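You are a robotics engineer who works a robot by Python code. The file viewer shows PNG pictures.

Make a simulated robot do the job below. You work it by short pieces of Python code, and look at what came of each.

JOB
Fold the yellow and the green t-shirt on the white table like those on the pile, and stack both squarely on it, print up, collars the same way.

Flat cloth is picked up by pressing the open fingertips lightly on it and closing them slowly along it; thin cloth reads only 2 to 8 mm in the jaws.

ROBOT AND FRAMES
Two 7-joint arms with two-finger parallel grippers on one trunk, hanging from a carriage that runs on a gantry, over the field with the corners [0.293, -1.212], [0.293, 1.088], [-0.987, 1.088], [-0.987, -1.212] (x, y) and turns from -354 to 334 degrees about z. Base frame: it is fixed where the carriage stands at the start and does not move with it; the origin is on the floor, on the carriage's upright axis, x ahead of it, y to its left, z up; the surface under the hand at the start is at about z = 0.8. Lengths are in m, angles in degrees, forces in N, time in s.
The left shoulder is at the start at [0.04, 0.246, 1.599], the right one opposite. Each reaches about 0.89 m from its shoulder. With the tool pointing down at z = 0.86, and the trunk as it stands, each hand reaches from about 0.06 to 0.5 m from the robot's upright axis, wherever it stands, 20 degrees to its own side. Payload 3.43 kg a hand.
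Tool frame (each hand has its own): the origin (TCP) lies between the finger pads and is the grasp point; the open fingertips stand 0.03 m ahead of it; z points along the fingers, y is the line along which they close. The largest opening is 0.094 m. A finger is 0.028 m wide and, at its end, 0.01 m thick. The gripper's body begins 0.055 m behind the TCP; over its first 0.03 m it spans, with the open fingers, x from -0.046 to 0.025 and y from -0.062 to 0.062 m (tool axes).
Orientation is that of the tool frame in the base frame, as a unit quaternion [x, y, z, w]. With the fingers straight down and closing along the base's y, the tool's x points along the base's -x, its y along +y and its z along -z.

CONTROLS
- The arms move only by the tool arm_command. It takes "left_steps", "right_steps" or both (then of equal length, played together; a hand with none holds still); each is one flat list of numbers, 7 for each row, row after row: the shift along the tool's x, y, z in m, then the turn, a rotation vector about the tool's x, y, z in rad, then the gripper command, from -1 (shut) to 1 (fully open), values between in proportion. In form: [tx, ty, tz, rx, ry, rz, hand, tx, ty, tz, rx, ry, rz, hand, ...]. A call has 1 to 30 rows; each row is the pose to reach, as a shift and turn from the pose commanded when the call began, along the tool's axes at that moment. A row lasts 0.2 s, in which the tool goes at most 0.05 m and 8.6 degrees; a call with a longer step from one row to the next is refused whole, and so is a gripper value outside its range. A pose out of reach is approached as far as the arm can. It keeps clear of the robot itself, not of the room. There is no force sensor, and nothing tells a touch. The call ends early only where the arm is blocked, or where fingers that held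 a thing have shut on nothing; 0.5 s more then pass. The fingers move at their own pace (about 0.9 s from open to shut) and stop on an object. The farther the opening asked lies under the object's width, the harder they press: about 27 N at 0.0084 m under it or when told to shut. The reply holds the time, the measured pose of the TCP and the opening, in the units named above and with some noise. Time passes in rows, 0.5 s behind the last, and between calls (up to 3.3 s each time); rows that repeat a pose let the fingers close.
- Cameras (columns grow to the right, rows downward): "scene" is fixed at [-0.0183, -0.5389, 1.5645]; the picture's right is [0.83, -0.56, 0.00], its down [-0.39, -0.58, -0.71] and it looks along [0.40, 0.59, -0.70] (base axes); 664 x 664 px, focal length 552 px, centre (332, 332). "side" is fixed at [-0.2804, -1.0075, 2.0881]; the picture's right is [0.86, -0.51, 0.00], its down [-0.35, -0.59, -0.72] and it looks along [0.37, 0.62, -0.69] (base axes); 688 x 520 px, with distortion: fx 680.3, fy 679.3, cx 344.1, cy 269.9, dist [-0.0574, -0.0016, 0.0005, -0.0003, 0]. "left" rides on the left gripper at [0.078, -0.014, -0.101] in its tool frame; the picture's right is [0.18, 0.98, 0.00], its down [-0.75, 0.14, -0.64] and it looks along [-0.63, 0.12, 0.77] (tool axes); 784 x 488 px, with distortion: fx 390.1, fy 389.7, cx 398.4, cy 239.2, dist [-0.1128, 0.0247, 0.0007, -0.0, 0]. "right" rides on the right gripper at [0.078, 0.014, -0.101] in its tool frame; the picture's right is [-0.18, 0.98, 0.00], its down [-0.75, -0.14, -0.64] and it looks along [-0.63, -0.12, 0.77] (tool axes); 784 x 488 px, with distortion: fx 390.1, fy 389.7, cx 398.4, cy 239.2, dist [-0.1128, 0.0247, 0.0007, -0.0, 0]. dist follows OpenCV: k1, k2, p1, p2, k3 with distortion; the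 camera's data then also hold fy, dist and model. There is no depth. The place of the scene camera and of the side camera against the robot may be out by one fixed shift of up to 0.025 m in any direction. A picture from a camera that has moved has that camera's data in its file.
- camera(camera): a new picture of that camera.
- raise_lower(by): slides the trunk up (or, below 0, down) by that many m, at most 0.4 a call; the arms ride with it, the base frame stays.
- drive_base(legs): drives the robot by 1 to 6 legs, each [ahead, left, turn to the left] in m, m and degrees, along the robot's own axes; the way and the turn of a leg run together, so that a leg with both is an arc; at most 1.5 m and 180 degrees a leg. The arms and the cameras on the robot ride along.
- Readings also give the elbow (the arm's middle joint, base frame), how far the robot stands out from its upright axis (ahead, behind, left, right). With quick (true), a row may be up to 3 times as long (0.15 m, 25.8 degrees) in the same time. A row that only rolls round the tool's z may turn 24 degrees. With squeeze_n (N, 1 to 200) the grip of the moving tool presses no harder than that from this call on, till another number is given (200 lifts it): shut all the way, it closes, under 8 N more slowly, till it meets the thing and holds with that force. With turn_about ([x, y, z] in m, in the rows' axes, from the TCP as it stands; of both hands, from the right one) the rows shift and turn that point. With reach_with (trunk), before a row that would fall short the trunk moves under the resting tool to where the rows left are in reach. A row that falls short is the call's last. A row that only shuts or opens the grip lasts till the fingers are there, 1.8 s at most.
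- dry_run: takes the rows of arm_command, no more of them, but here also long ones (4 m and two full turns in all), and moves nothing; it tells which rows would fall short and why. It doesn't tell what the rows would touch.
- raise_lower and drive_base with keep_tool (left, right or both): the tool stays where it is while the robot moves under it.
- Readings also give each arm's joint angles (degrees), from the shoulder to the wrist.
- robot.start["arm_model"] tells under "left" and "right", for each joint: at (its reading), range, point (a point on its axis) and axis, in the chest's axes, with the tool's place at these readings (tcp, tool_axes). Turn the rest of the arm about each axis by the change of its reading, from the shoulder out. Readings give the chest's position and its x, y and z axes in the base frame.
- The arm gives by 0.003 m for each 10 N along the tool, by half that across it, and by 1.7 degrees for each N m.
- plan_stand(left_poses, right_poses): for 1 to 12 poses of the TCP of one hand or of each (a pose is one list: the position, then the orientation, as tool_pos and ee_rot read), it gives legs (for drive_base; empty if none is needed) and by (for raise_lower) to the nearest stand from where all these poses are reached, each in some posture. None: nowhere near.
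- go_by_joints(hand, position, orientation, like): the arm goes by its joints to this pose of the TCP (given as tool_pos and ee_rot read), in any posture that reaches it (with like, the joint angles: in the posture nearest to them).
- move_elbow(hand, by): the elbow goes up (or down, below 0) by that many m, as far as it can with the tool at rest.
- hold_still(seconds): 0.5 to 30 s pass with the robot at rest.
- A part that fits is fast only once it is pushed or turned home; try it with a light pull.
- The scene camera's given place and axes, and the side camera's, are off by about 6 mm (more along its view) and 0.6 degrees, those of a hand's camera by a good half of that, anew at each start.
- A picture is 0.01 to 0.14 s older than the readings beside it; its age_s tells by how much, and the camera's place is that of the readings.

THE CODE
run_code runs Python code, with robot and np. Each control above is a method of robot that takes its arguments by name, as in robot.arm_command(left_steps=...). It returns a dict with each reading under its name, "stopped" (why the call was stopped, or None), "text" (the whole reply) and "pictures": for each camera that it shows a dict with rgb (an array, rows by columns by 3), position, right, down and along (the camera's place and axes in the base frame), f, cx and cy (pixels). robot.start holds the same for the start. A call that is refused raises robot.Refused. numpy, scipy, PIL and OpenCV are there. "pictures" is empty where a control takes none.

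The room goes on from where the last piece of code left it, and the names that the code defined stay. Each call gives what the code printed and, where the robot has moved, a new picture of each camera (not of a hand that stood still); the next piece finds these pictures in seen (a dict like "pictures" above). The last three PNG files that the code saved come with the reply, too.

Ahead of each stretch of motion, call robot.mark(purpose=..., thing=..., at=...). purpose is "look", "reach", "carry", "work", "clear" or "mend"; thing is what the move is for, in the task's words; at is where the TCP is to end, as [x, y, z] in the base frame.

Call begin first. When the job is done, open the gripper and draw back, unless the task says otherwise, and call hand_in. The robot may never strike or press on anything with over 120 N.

Request:
begin()

```text
The code runs in /workdir/runs/start0.
clock: 0.0
left_tool_pos: [0.4363, 0.1569, 1.05]
left_ee_rot: [0.0, 1.0, 0.0, 0.0]
left_finger_gap: 0.0941
left_joint angles: [2.1, -0.4, -12.9, 89.3, 0.7, -91.4, 12.1]
left_elbow: [0.083, 0.237, 1.262]
right_tool_pos: [0.5207, -0.3247, 1.1169]
right_ee_rot: [0.0, 1.0, 0.0, 0.001]
right_finger_gap: 0.0941
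right_joint angles: [16.1, 2.6, 9.0, 82.4, -0.2, -98.7, -9.1]
right_elbow: [0.164, -0.266, 1.283]
trunk travel left (down, up): [-0.752, 0.029]
robot x, y, heading: [0.0031, 0.0009, 0.2]
stands out: [0.57, 0.09, 0.3, 0.39]
chest position: [0.0, 0.0, 1.5993]
chest axes: [[1.0, 0.0, 0.0], [0.0, 1.0, 0.0], [0.0, 0.0, 1.0]]
at 0 s; pictures: scene, right, left, side
```

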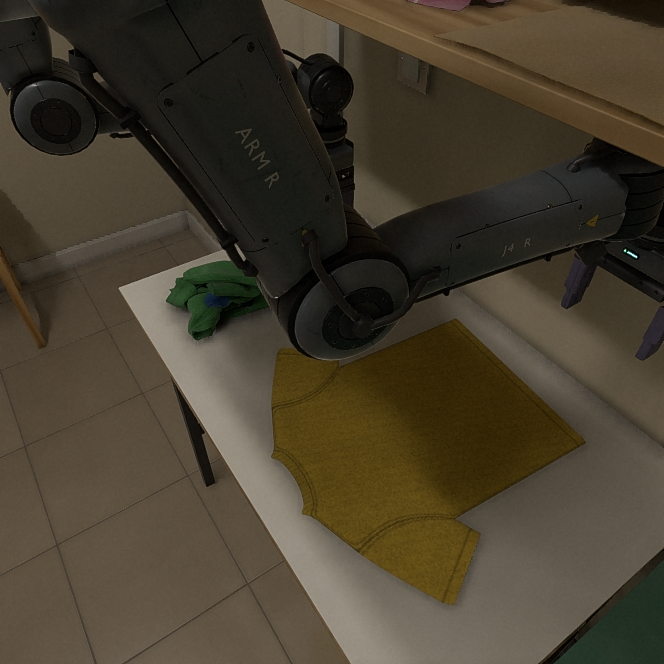

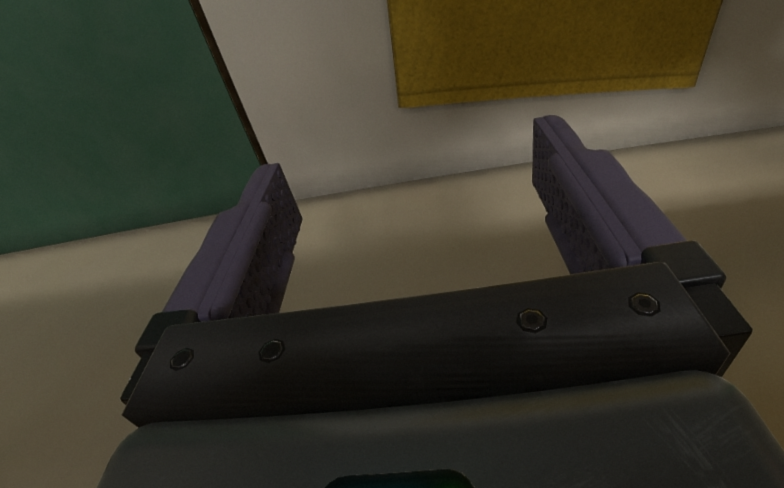

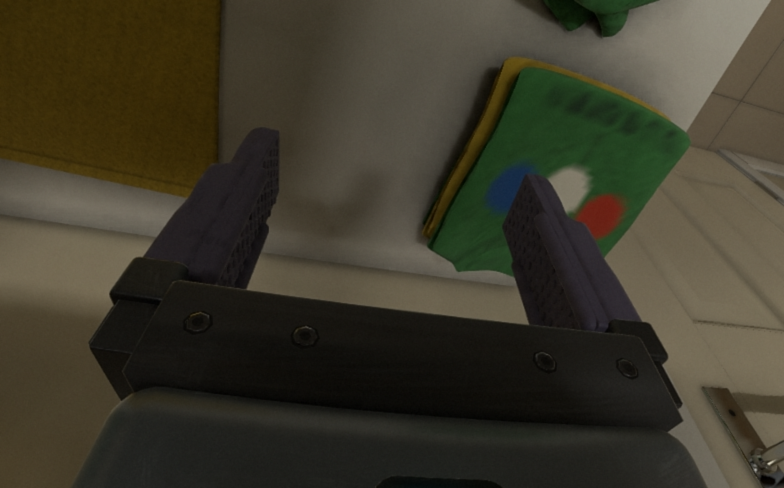

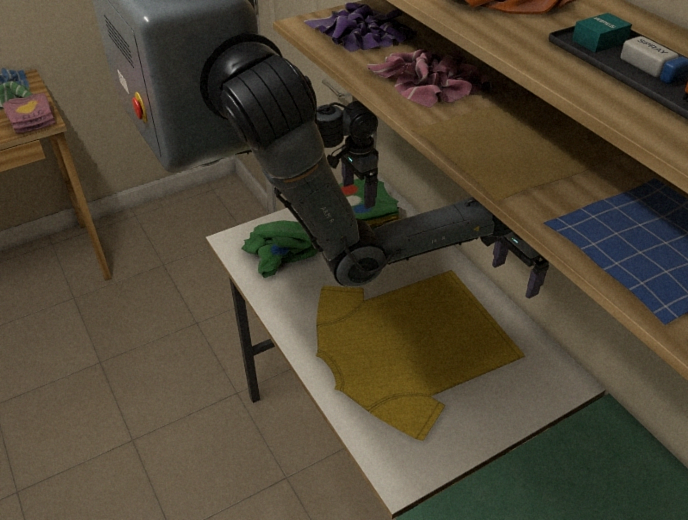

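```python
import numpy as np, cv2
from PIL import Image
S=robot.start
print(S.keys())
for k,v in S['pictures'].items():
    print(k,{a:(b if a!='rgb' else b.shape) for a,b in v.items()})
print(S['arm_model'])
print(S['text'])
def up(img,box,s,name):
    x0,y0,x1,y1=box
    im=Image.fromarray(img[y0:y1,x0:x1]).resize((int((x1-x0)*s),int((y1-y0)*s)),Image.BICUBIC); im.save(name)
def gam(img,g=0.7): return (255*(img/255.)**g).astype(np.uint8)
P=S['pictures']
up(gam(P['side']['rgb']),(180,130,640,520),2.6,'a.png')
up(gam(P['scene']['rgb']),(100,200,664,664),2,'b.png')
up(gam(P['left']['rgb']),(380,0,784,320),3,'c.png')
```

```text
dict_keys(['stopped', 'text', 'clock', 'left_tool_pos', 'left_ee_rot', 'left_finger_gap', 'left_joint angles', 'left_elbow', 'right_tool_pos', 'right_ee_rot', 'right_finger_gap', 'right_joint angles', 'right_elbow', 'trunk travel left (down, up)', 'robot x, y, heading', 'stands out', 'chest position', 'chest axes', 'pictures', 'arm_model'])
scene {'position': array([-0.0183, -0.5389,  1.5645]), 'right': array([ 0.8292, -0.559 ,  0.    ]), 'down': array([-0.3935, -0.5837, -0.7103]), 'along': array([ 0.397 ,  0.5889, -0.7039]), 'f': 552.5, 'cx': 332.0, 'cy': 332.0, 'age_s': 0.12, 'rgb': (664, 664, 3)}
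right {'position': array([ 0.4433, -0.3095,  1.218 ]), 'right': array([1.846e-01, 9.829e-01, 3.000e-04]), 'down': array([ 0.7522, -0.1415,  0.6437]), 'along': array([ 0.6327, -0.1185, -0.7653]), 'f': 390.1, 'cx': 398.4, 'cy': 239.2, 'fy': 389.7, 'dist': array([-0.1128,  0.0247,  0.0007, -0.    ,  0.    ]), 'model': 'radial', 'age_s': 0.027, 'rgb': (488, 784, 3)}
left {'position': array([0.3586, 0.1431, 1.1513]), 'right': array([-1.836e-01,  9.830e-01, -4.000e-04]), 'down': array([0.7522, 0.1408, 0.6436]), 'along': array([ 0.6328,  0.1179, -0.7653]), 'f': 390.1, 'cx': 398.4, 'cy': 239.2, 'fy': 389.7, 'dist': array([-0.1128,  0.0247,  0.0007, -0.    ,  0.    ]), 'model': 'radial', 'age_s': 0.041, 'rgb': (488, 784, 3)}
side {'position': array([-0.2804, -1.0075,  2.0881]), 'right': array([ 0.8611, -0.5085,  0.    ]), 'down': array([-0.3513, -0.5949, -0.7229]), 'along': array([ 0.3676,  0.6225, -0.6909]), 'f': 680.3, 'cx': 344.1, 'cy': 269.9, 'fy': 679.3, 'dist': array([-0.0574, -0.0016,  0.0005, -0.0003,  0.    ]), 'model': 'radial', 'age_s': 0.08, 'rgb': (520, 688, 3)}
{'left': {'at': [2.14, -0.44, -12.88, 89.29, 0.71, -91.43, 12.13], 'range': [[-66.0, 170.0], [-23.0, 147.0], [-147.0, 147.0], [2.0, 144.0], [-84.0, 84.0], [-115.0, 115.0], [-172.0, 172.0]], 'point': [[0.04, 0.1732, 0.0], [0.04, 0.2462, 0.0], [0.0438, 0.2454, -0.1015], [0.0831, 0.2366, -0.3373], [0.3597, 0.1733, -0.3613], [0.4361, 0.1569, -0.3593], [0.4361, 0.1569, -0.4143]], 'axis': [[0.0, -1.0, 0.0], [0.9993, 0.0, 0.0373], [-0.0373, 0.0077, 0.9993], [-0.223, -0.9748, -0.0008], [-0.0252, 0.0049, 0.9997], [-0.2109, -0.9775, -0.0005], [-0.0009, -0.0003, 1.0]], 'slides': [False, False, False, False, False, False, False], 'tcp': [0.4363, 0.1569, -0.5493], 'tool_axes': [[-1.0, 0.0007, -0.0009], [0.0007, 1.0, 0.0003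], [0.0009, 0.0003, -1.0]]}, 'right': {'at': [16.12, 2.57, 8.98, 82.42, -0.15, -98.69, -9.15], 'range': [[-66.0, 170.0], [-23.0, 147.0], [-147.0, 147.0], [2.0, 144.0], [-84.0, 84.0], [-115.0, 115.0], [-172.0, 172.0]], 'point': [[0.04, -0.1732, 0.0], [0.04, -0.2462, 0.0], [0.0682, -0.2507, -0.0975], [0.1636, -0.2663, -0.3164], [0.4443, -0.3124, -0.3043], [0.5206, -0.3248, -0.2924], [0.5206, -0.3248, -0.3474]], 'axis': [[0.0, -1.0, 0.0], [-0.9607, 0.0, -0.2776], [0.2773, -0.0448, -0.9597], [-0.1623, -0.9867, -0.0008], [0.1501, -0.0239, -0.9884], [-0.1597, -0.9872, -0.0004], [0.0009, 0.0003, -1.0]], 'slides': [False, False, False, False, False, False, False], 'tcp': [0.5207, -0.3247, -0.4824], 'tool_axes': [[-1.0, 0.0008, -0.0009], [0.0008, 1.0, 0.0003], [0.0009, 0.0003, -1.0]]}}
clock: 0.0
left_tool_pos: [0.4363, 0.1569, 1.05]
left_ee_rot: [0.0, 1.0, 0.0, 0.0]
left_finger_gap: 0.0941
left_joint angles: [2.1, -0.4, -12.9, 89.3, 0.7, -91.4, 12.1]
left_elbow: [0.083, 0.237, 1.262]
right_tool_pos: [0.5207, -0.3247, 1.1169]
right_ee_rot: [0.0, 1.0, 0.0, 0.001]
right_finger_gap: 0.0941
right_joint angles: [16.1, 2.6, 9.0, 82.4, -0.2, -98.7, -9.1]
right_elbow: [0.164, -0.266, 1.283]
trunk travel left (down, up): [-0.752, 0.029]
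robot x, y, heading: [0.0031, 0.0009, 0.2]
stands out: [0.57, 0.09, 0.3, 0.39]
chest position: [0.0, 0.0, 1.5993]
chest axes: [[1.0, 0.0, 0.0], [0.0, 1.0, 0.0], [0.0, 0.0, 1.0]]
at 0 s; pictures: a.png, b.png, c.png
```

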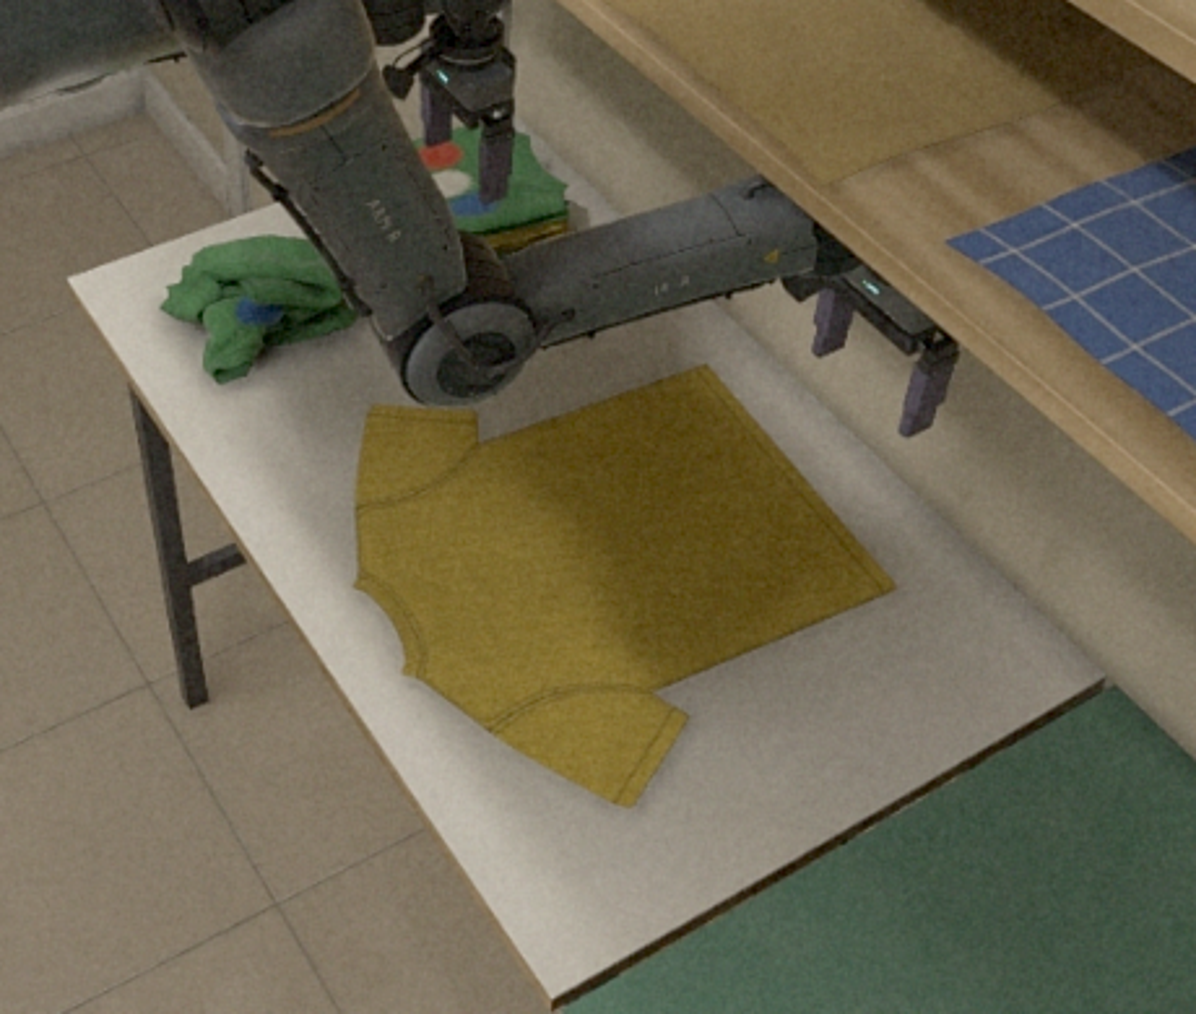

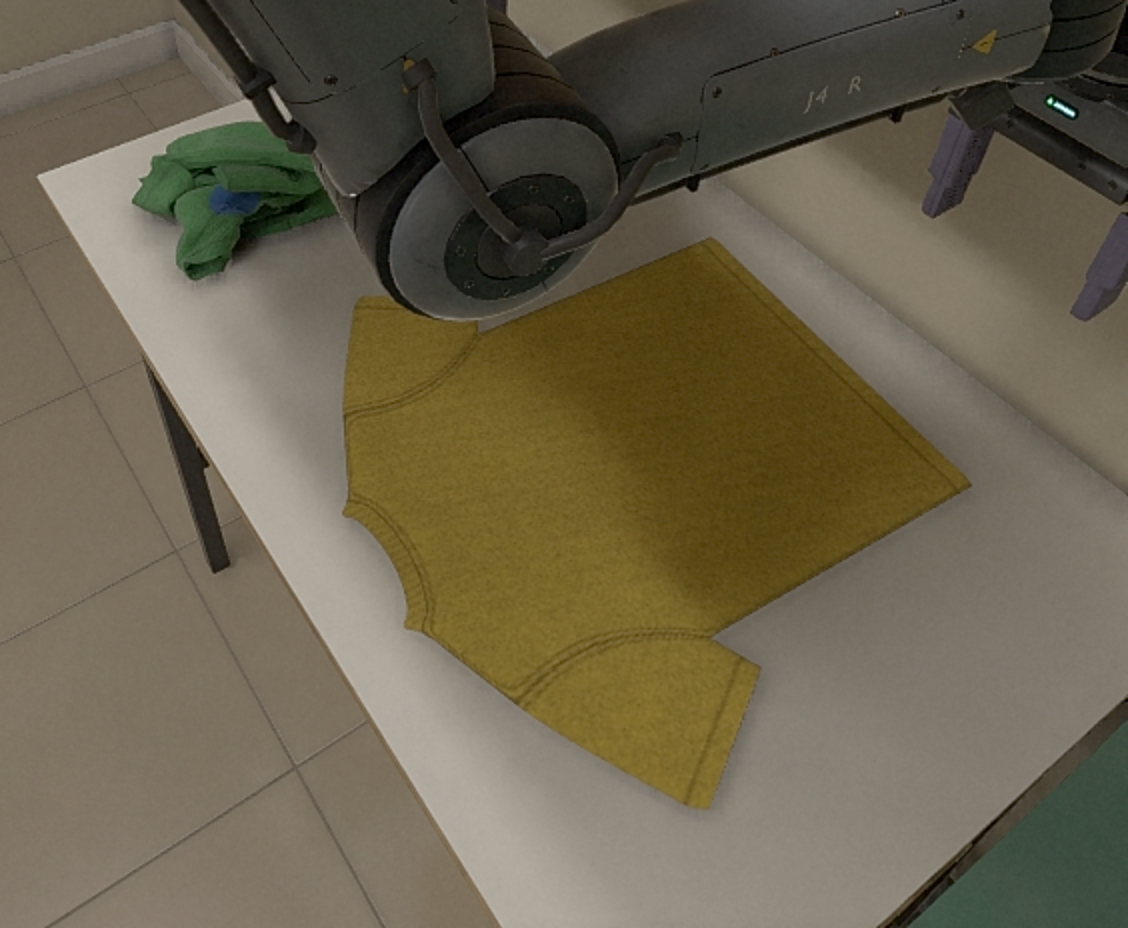

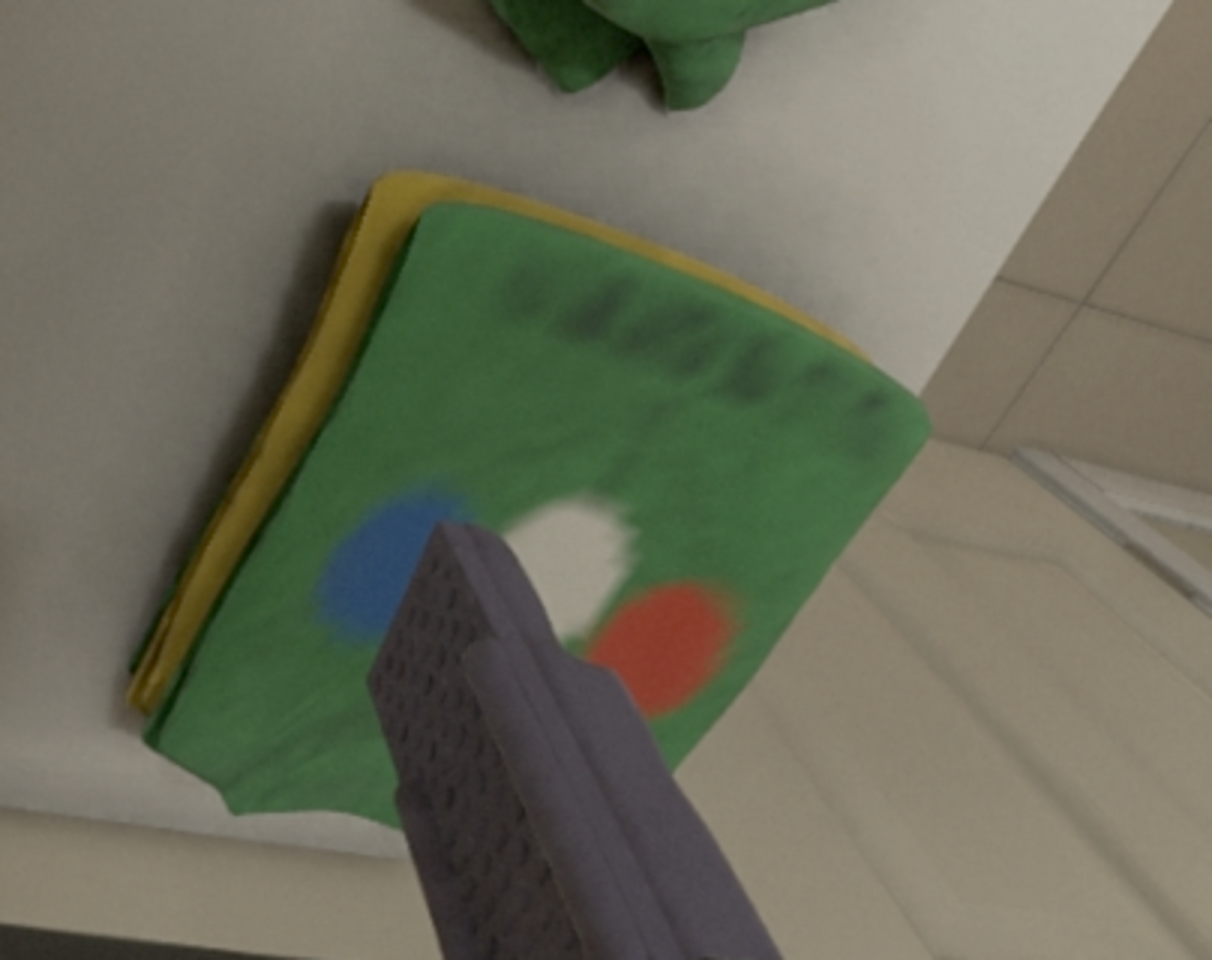

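```python
def Kof(p): return np.array([[p['f'],0,p['cx']],[0,p.get('fy',p['f']),p['cy']],[0,0,1.]])
def Rof(p): return np.array([p['right'],p['down'],p['along']],float)
def proj(p,X):
    X=np.atleast_2d(np.array(X,float)); c=(X-p['position'])@Rof(p).T
    z=np.maximum(c[:,2],1e-6); x=c[:,0]/z; y=c[:,1]/z
    d=p.get('dist',None)
    bad=c[:,2]<=0.01
    if d is not None:
        r2=x*x+y*y; bad|=r2>2.2; k=1+d[0]*r2+d[1]*r2*r2+d[4]*r2**3
        x,y=x*k+2*d[2]*x*y+d[3]*(r2+2*x*x), y*k+d[2]*(r2+2*y*y)+2*d[3]*x*y
    u=np.stack([p['f']*x+p['cx'],p.get('fy',p['f'])*y+p['cy']],1); u[bad]=-1000
    return u
def ray(p,uv):
    uv=np.array(uv,float).reshape(-1,1,2)
    d=p.get('dist',None)
    n=cv2.undistortPointsIter(uv,Kof(p),np.zeros(5) if d is None else np.array(d,float),None,None,(3,50,1e-9)).reshape(-1,2)
    r=np.c_[n,np.ones(len(n))]@Rof(p)
    return r/np.linalg.norm(r,axis=1,keepdims=True)
def bp(p,uv,z=0.8):
    r=ray(p,uv); t=(z-p['position'][2])/r[:,2]
    return p['position']+r*t[:,None]
def tri(obs):
    A=np.zeros((3,3));b=np.zeros(3)
    for p,uv in obs:
        r=ray(p,uv)[0];M=np.eye(3)-np.outer(r,r);A+=M;b+=M@p['position']
    X=np.linalg.solve(A,b)
    return X,[np.round(proj(p,X)[0]-uv,1) for p,uv in obs]
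def ortho(p,z=0.8,xr=(-0.05,0.7),yr=(-0.6,0.65),res=0.001,grid=0.05,g=0.7):
    # picture: up = +x, left = +y
    xs=np.arange(xr[1],xr[0],-res); ys=np.arange(yr[1],yr[0],-res)
    Y,X=np.meshgrid(ys,xs)
    u=proj(p,np.c_[X.ravel(),Y.ravel(),np.full(X.size,z)]).reshape(X.shape+(2,)).astype(np.float32)
    im=cv2.remap(gam(p['rgb'],g),u[...,0],u[...,1],cv2.INTER_CUBIC)
    if grid:
        o=im.copy()
        for x in np.arange(np.ceil(xr[0]/grid)*grid,xr[1],grid):
            r=int(round((xr[1]-x)/res)); cv2.line(o,(0,r),(o.shape[1],r),(255,255,255),1)
        for y in np.arange(np.ceil(yr[0]/grid)*grid,yr[1],grid):
            c=int(round((yr[1]-y)/res)); cv2.line(o,(c,0),(c,o.shape[0]),(255,255,255),1)
        im=cv2.addWeighted(im,0.8,o,0.2,0)
        for x in np.arange(np.ceil(xr[0]/grid)*grid,xr[1],grid):
            r=int(round((xr[1]-x)/res)); cv2.putText(im,'%.2f'%x,(2,r+4),0,0.4,(0,255,255),1)
        for y in np.arange(np.ceil(yr[0]/grid)*grid,yr[1],grid):
            c=int(round((yr[1]-y)/res)); cv2.putText(im,'%.2f'%y,(c-16,12),0,0.4,(0,255,255),1)
    return im
def save(im,n): Image.fromarray(im).save(n)
# triangulate shirt corners
def sd(a): return (180+a[0]/2.6-0.3,130+a[1]/2.6-0.3)
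def sc(a): return (100+a[0]/2-0.25,200+a[1]/2-0.25)
pts={'hemR':((896,587),(972,485),(400,108)),'hemL':((706,365),(711,238),(696,86)),'collR':((405,672),(405,625),None),'collL':((354,585),(342,513),None),'slvR1':((631,808),(708,809),None),'slvR2':((688,714),(761,667),None),'tabcorner':((68,279),(38,177),None)}
for k,(a,b,c) in pts.items():
    o=[(P['side'],sd(a)),(P['scene'],sc(b))]
    print(k,'side',bp(P['side'],sd(a)).round(3),'scene',bp(P['scene'],sc(b)).round(3), '' if c is None else bp(P['right'],c).round(3))
    if c is not None: print('   ',tri([o[1],(P['right'],c)]),tri([o[0],(P['right'],c)]))
save(ortho(P['side']),'a.png');save(ortho(P['scene']),'b.png');
save(np.maximum(ortho(P['left']),0),'c.png')
```

```text
hemR side [[ 0.629 -0.33   0.8  ]] scene [[ 0.614 -0.344  0.8  ]] [[ 0.603 -0.338  0.8  ]]
    (array([ 0.60452914, -0.34154514,  0.80610149]), [array([-3.7, -0.4]), array([-3.3,  3.9])]) (array([ 0.6022449 , -0.34009705,  0.82461804]), [array([-3.7,  0.9]), array([-2.4,  8.3])])
hemL side [[0.658 0.003 0.8  ]] scene [[ 0.64  -0.007  0.8  ]] [[ 0.63  -0.005  0.8  ]]
    (array([ 0.61825268, -0.02404304,  0.82535268]), [array([-0. , -0.1]), array([-0.2, -0. ])]) (array([ 0.58583245, -0.07560248,  0.89841409]), [array([0.3, 0.3]), array([ 1.5, -0.1])])
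collR side [[ 0.185 -0.179  0.8  ]] scene [[ 0.165 -0.189  0.8  ]] 
collL side [[ 0.194 -0.069  0.8  ]] scene [[ 0.173 -0.079  0.8  ]] 
slvR1 side [[ 0.278 -0.397  0.8  ]] scene [[ 0.262 -0.41   0.8  ]] 
slvR2 side [[ 0.376 -0.345  0.8  ]] scene [[ 0.36  -0.359  0.8  ]] 
tabcorner side [[0.131 0.475 0.8  ]] scene [[0.109 0.465 0.8  ]]
at 0 s; pictures: a.png, b.png, c.png
```

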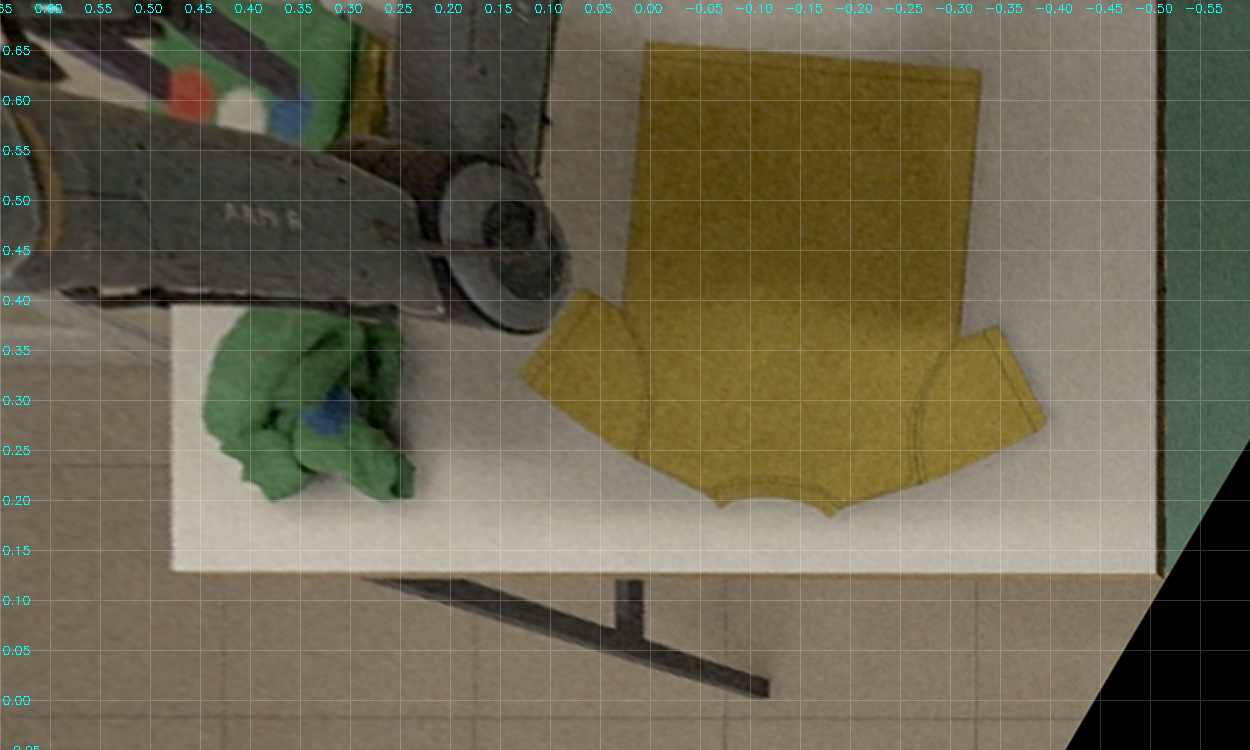

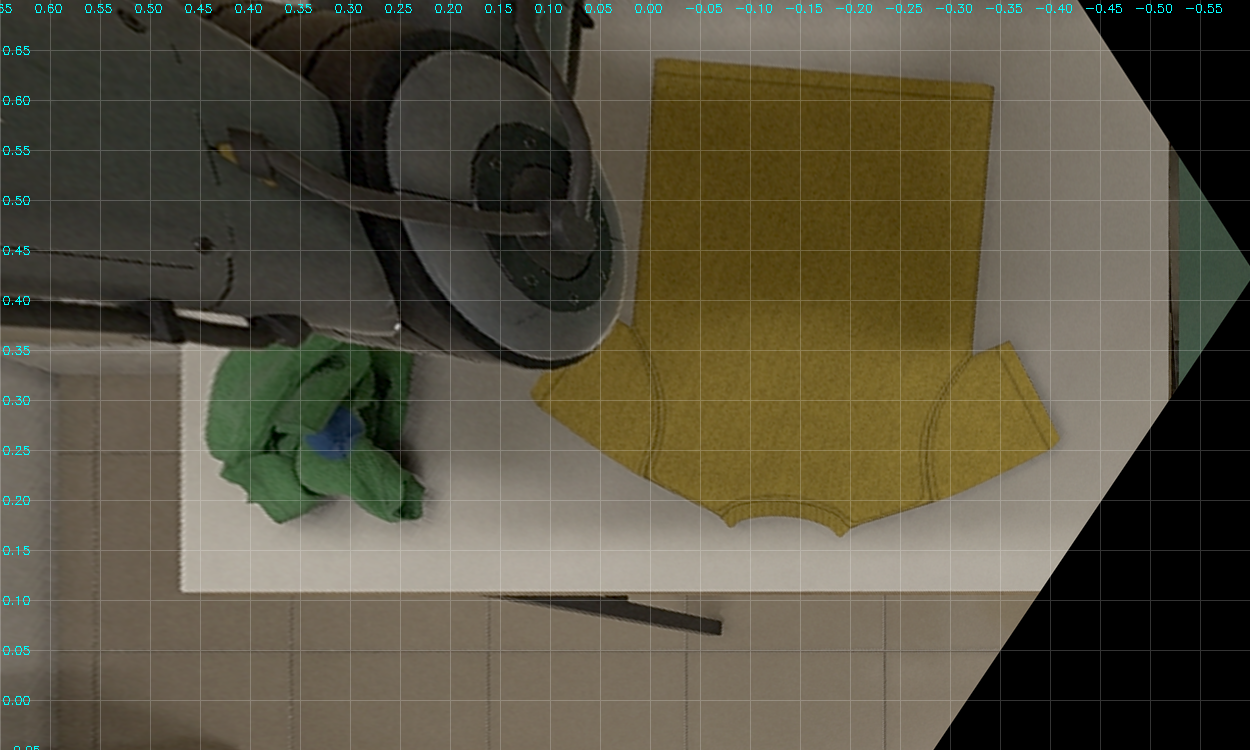

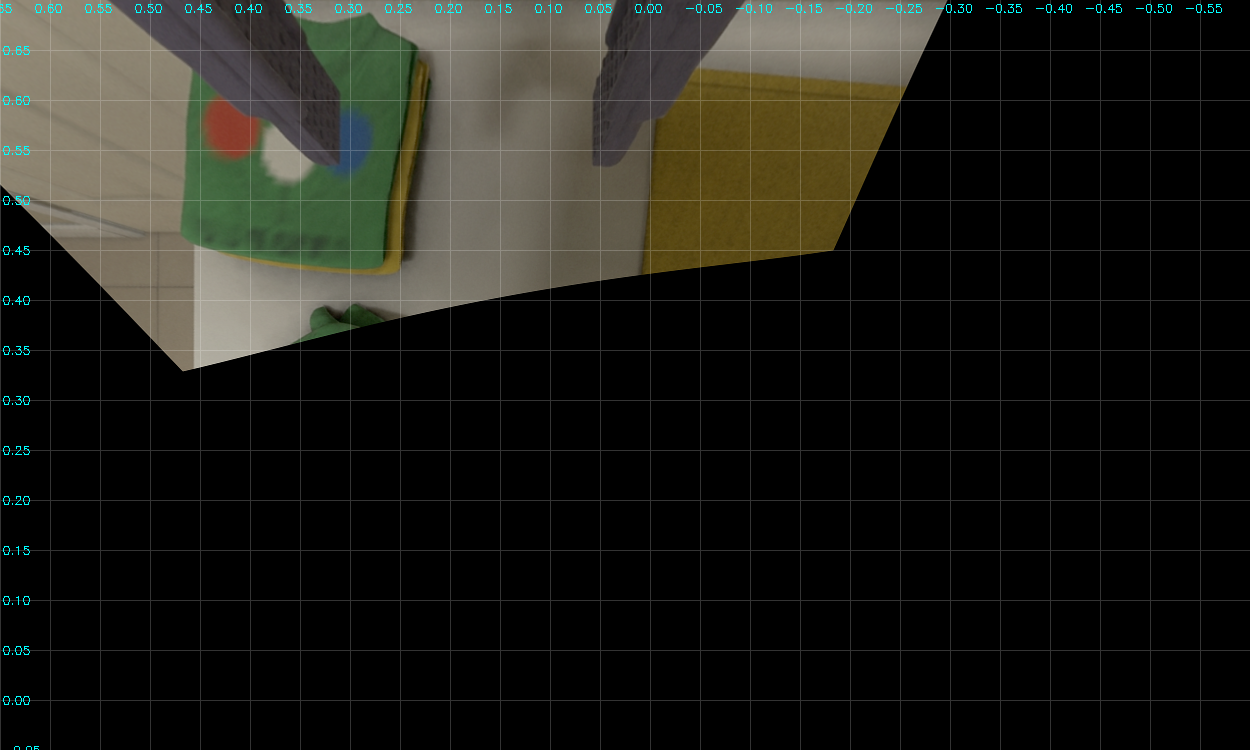

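```python
import time
up(gam(P['scene']['rgb']),(330,0,664,380),3,'a.png')
up(gam(P['side']['rgb']),(260,0,688,380),3,'b.png')
for nm in ['scene','side']:
    for h in ['left','right']:
        t=np.array(S[h+'_tool_pos'])
        print(nm,h,proj(P[nm],[t+[0,0.052,-0.03],t+[0,-0.052,-0.03]]).round(1))
```

```text
scene left [[309.4 206.2]
 [342.  233.6]]
scene right [[565.  309.9]
 [636.9 359.8]]
side left [[343.6 191.5]
 [364.8 213.2]]
side right [[492.7 272.4]
 [525.4 302.8]]
at 0 s; pictures: a.png, b.png
```

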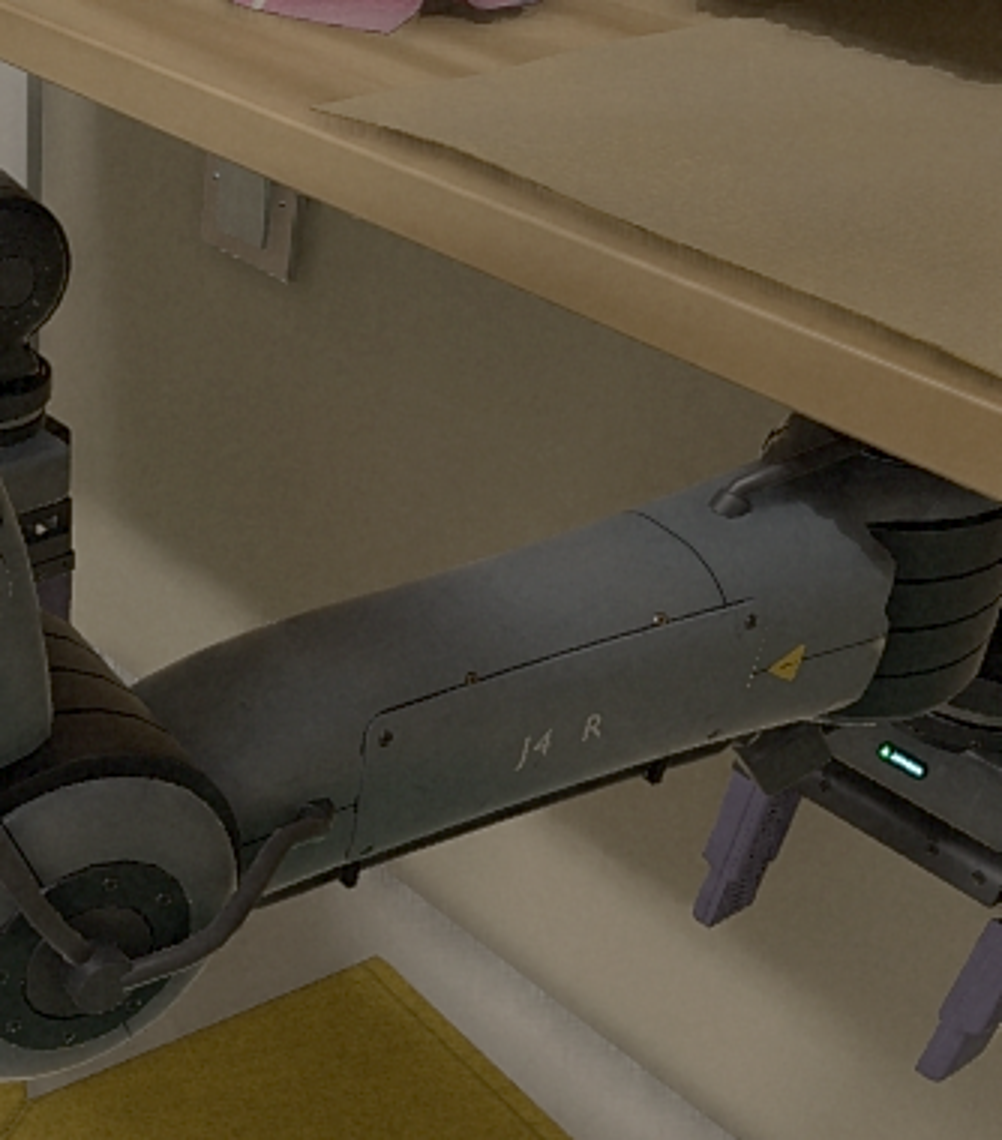

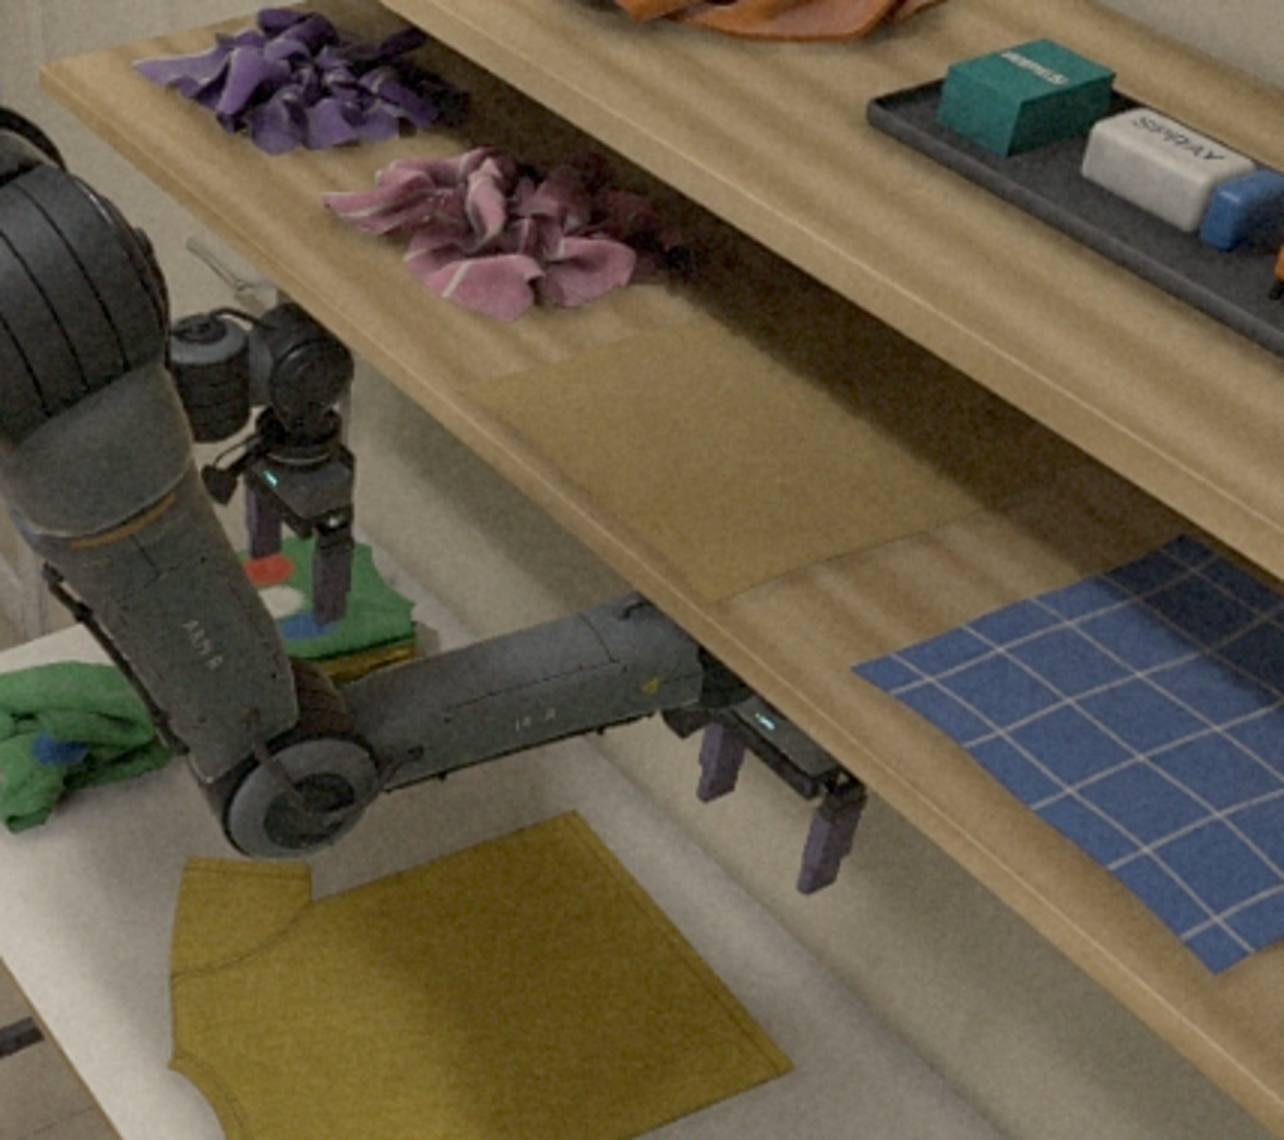

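```python
from scipy.optimize import least_squares
from scipy.spatial.transform import Rotation as Rot, Slerp
def adj(p,v):
    q=dict(p); R=Rot.from_rotvec(v[3:6]).as_matrix()
    q['position']=p['position']+v[:3]
    for k in ['right','down','along']: q[k]=R@p[k]
    return q
tR=np.array(S['right_tool_pos']);tL=np.array(S['left_tool_pos'])
known=[('scene',tR+[0,0.052,-0.03],(570,304.5)),('scene',tR+[0,-0.052,-0.03],(644,355)),
('side',tR+[0,0.052,-0.03],(499,263.7)),('side',tR+[0,-0.052,-0.03],(533,294.7)),('side',tL+[0,0.052,-0.03],(348,183.7)),('side',tL+[0,-0.052,-0.03],(369.7,205.5))]
tabpts=[]
for k,(a,b,c) in pts.items():
    o=[('side',sd(a)),('scene',sc(b))]
    if c is not None: o.append(('right',c))
    tabpts.append(o)
free=[[('scene',(434.3,36)),('side',(414,129))],[('scene',(459.3,10.7)),('side',(431,106.7))]]
def res(v):
    C={'scene':adj(P['scene'],v[0:6]),'side':adj(P['side'],v[6:12]),'right':adj(P['right'],v[12:18])}
    z=v[18];r=[]
    for n,X,uv in known: r+=list((proj(C[n],X)[0]-uv)/1.0)
    for o in tabpts:
        X=np.mean([bp(C[n],uv,z)[0] for n,uv in o],0)
        for n,uv in o: r+=list((proj(C[n],X)[0]-uv)/0.8)
    for o in free:
        X,_=tri([(C[n],np.array(uv)) for n,uv in o])
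        for n,uv in o: r+=list((proj(C[n],X)[0]-uv)/1.5)
    r+=list(v[0:3]/0.015)+list(v[3:6]/0.007)+list(v[6:9]/0.015)+list(v[9:12]/0.007)+list(v[12:15]/0.002)+list(v[15:18]/0.004)+[(z-0.8)/0.01]
    return np.array(r)
o=least_squares(res,np.r_[np.zeros(18),0.8]); v=o.x; print(v.round(4),np.abs(o.fun).max(),o.cost)
CAL={'scene':v[0:6],'side':v[6:12]}
C={n:adj(P[n],CAL[n]) for n in CAL}
for f in free: print(tri([(C[n],np.array(uv)) for n,uv in f]))
for k,o_ in zip(pts,tabpts): print(k,[bp(C[n],uv,v[18])[0,:2].round(3) for n,uv in o_ if n in C])
zs=tri([(C[n],np.array(uv)) for n,uv in free[0]])[0][2]
print('shelf edge',bp(C['side'],[(260+42/3,68/3),(260+700/3,612/3),(260+1230/3,1080/3)],zs), bp(C['scene'],[(330,35/3),(330+1000/3,412/3)],zs))
```

```text
[ 4.900e-03  3.000e-03 -1.570e-02  3.400e-03  1.500e-03  1.700e-03
 -9.000e-03  2.200e-03 -1.390e-02 -2.900e-03  2.200e-03  2.100e-03
 -1.000e-04 -1.900e-03 -5.000e-04 -3.700e-03  5.000e-04 -1.500e-03
  8.035e-01] 1.1203927670376856 7.074433151195903
(array([ 0.38191313, -0.12039686,  1.38132462]), [array([0.8, 0.3]), array([-0.4, -0.2])])
(array([ 0.45731745, -0.07226036,  1.38180374]), [array([-0.3, -0.2]), array([0.2, 0.1])])
hemR [array([ 0.601, -0.34 ]), array([ 0.601, -0.342])]
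hemL [array([ 0.628, -0.014]), array([ 0.627, -0.013])]
collR [array([ 0.164, -0.193]), array([ 0.164, -0.191])]
collL [array([ 0.173, -0.085]), array([ 0.172, -0.084])]
slvR1 [array([ 0.256, -0.407]), array([ 0.258, -0.407])]
slvR2 [array([ 0.352, -0.356]), array([ 0.354, -0.358])]
tabcorner [array([0.109, 0.449]), array([0.109, 0.45 ])]
shelf edge [[ 0.36382258  0.43809136  1.38132462]
 [ 0.36504537 -0.37405593  1.38132462]
 [ 0.35631982 -0.74721352  1.38132462]] [[ 0.3450022   0.00244172  1.38132462]
 [ 0.3675348  -0.36502385  1.38132462]]
at 0 s; pictures: none, as the robot has not moved
```

```python
def lf(a): return (380+a[0]/3-0.33,a[1]/3-0.33)
def s3(a): return (260+a[0]/3-0.33,a[1]/3-0.33)
print('red',tri([(P['left'],np.array(lf((662,648)))),(C['side'],np.array(s3((266,569))))]))
print('shoulderR',tri([(P['left'],np.array(lf((143,740)))),(C['side'],np.array(s3((415,604))))]))
print('collarR',tri([(P['left'],np.array(lf((235,813)))),(C['side'],np.array(s3((370,546))))]))
print('yellow',tri([(P['left'],np.array(lf((130,700)))),(C['side'],np.array(s3((416,648))))]))
for z in [0.83,0.84,0.85]:
    print(z,bp(P['left'],[lf(a) for a in [(425,205),(932,425),(143,740),(235,813),(672,775)]],z)[:,:2].round(3).tolist())
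print('wall',bp(P['left'],[(0,215),(270,255),(510,285)],0.8).round(3),bp(P['right'],[(300,197),(530,160),(783,125)],0.8).round(3))
up(gam(C['side']['rgb']),(320,160,420,240),10,'a.png')
save(ortho(P['left'],z=0.845,xr=(0.35,0.75),yr=(0.15,0.5),res=0.0005),'b.png')
save(ortho(P['right'],z=0.802,xr=(0.4,0.8),yr=(-0.55,0.1),res=0.0006),'c.png')
```

```text
red (array([0.53619747, 0.37480384, 0.8567499 ]), [array([ 0.3, -0.6]), array([ 0.2, -0.1])])
shoulderR (array([0.5933894 , 0.21325434, 0.88847224]), [array([-0.7, 11.7]), array([-2.4,  3.1])])
collarR (array([0.54514564, 0.22008809, 0.9676896 ]), [array([ 0.6, 16.4]), array([-2.2,  3.6])])
yellow (array([0.60581627, 0.2149756 , 0.8387909 ]), [array([-0.1,  1.3]), array([-0.3,  0.4])])
0.83 [[0.429, 0.257], [0.455, 0.441], [0.628, 0.226], [0.658, 0.269], [0.608, 0.432]]
0.84 [[0.427, 0.253], [0.452, 0.431], [0.62, 0.223], [0.649, 0.265], [0.601, 0.423]]
0.85 [[0.424, 0.25], [0.449, 0.422], [0.612, 0.22], [0.64, 0.261], [0.593, 0.414]]
wall [[ 0.701 -0.297  0.8  ]
 [ 0.703  0.046  0.8  ]
 [ 0.7    0.357  0.8  ]] [[ 0.695 -0.486  0.8  ]
 [ 0.695 -0.194  0.8  ]
 [ 0.695  0.124  0.8  ]]
at 0 s; pictures: a.png, b.png, c.png
```

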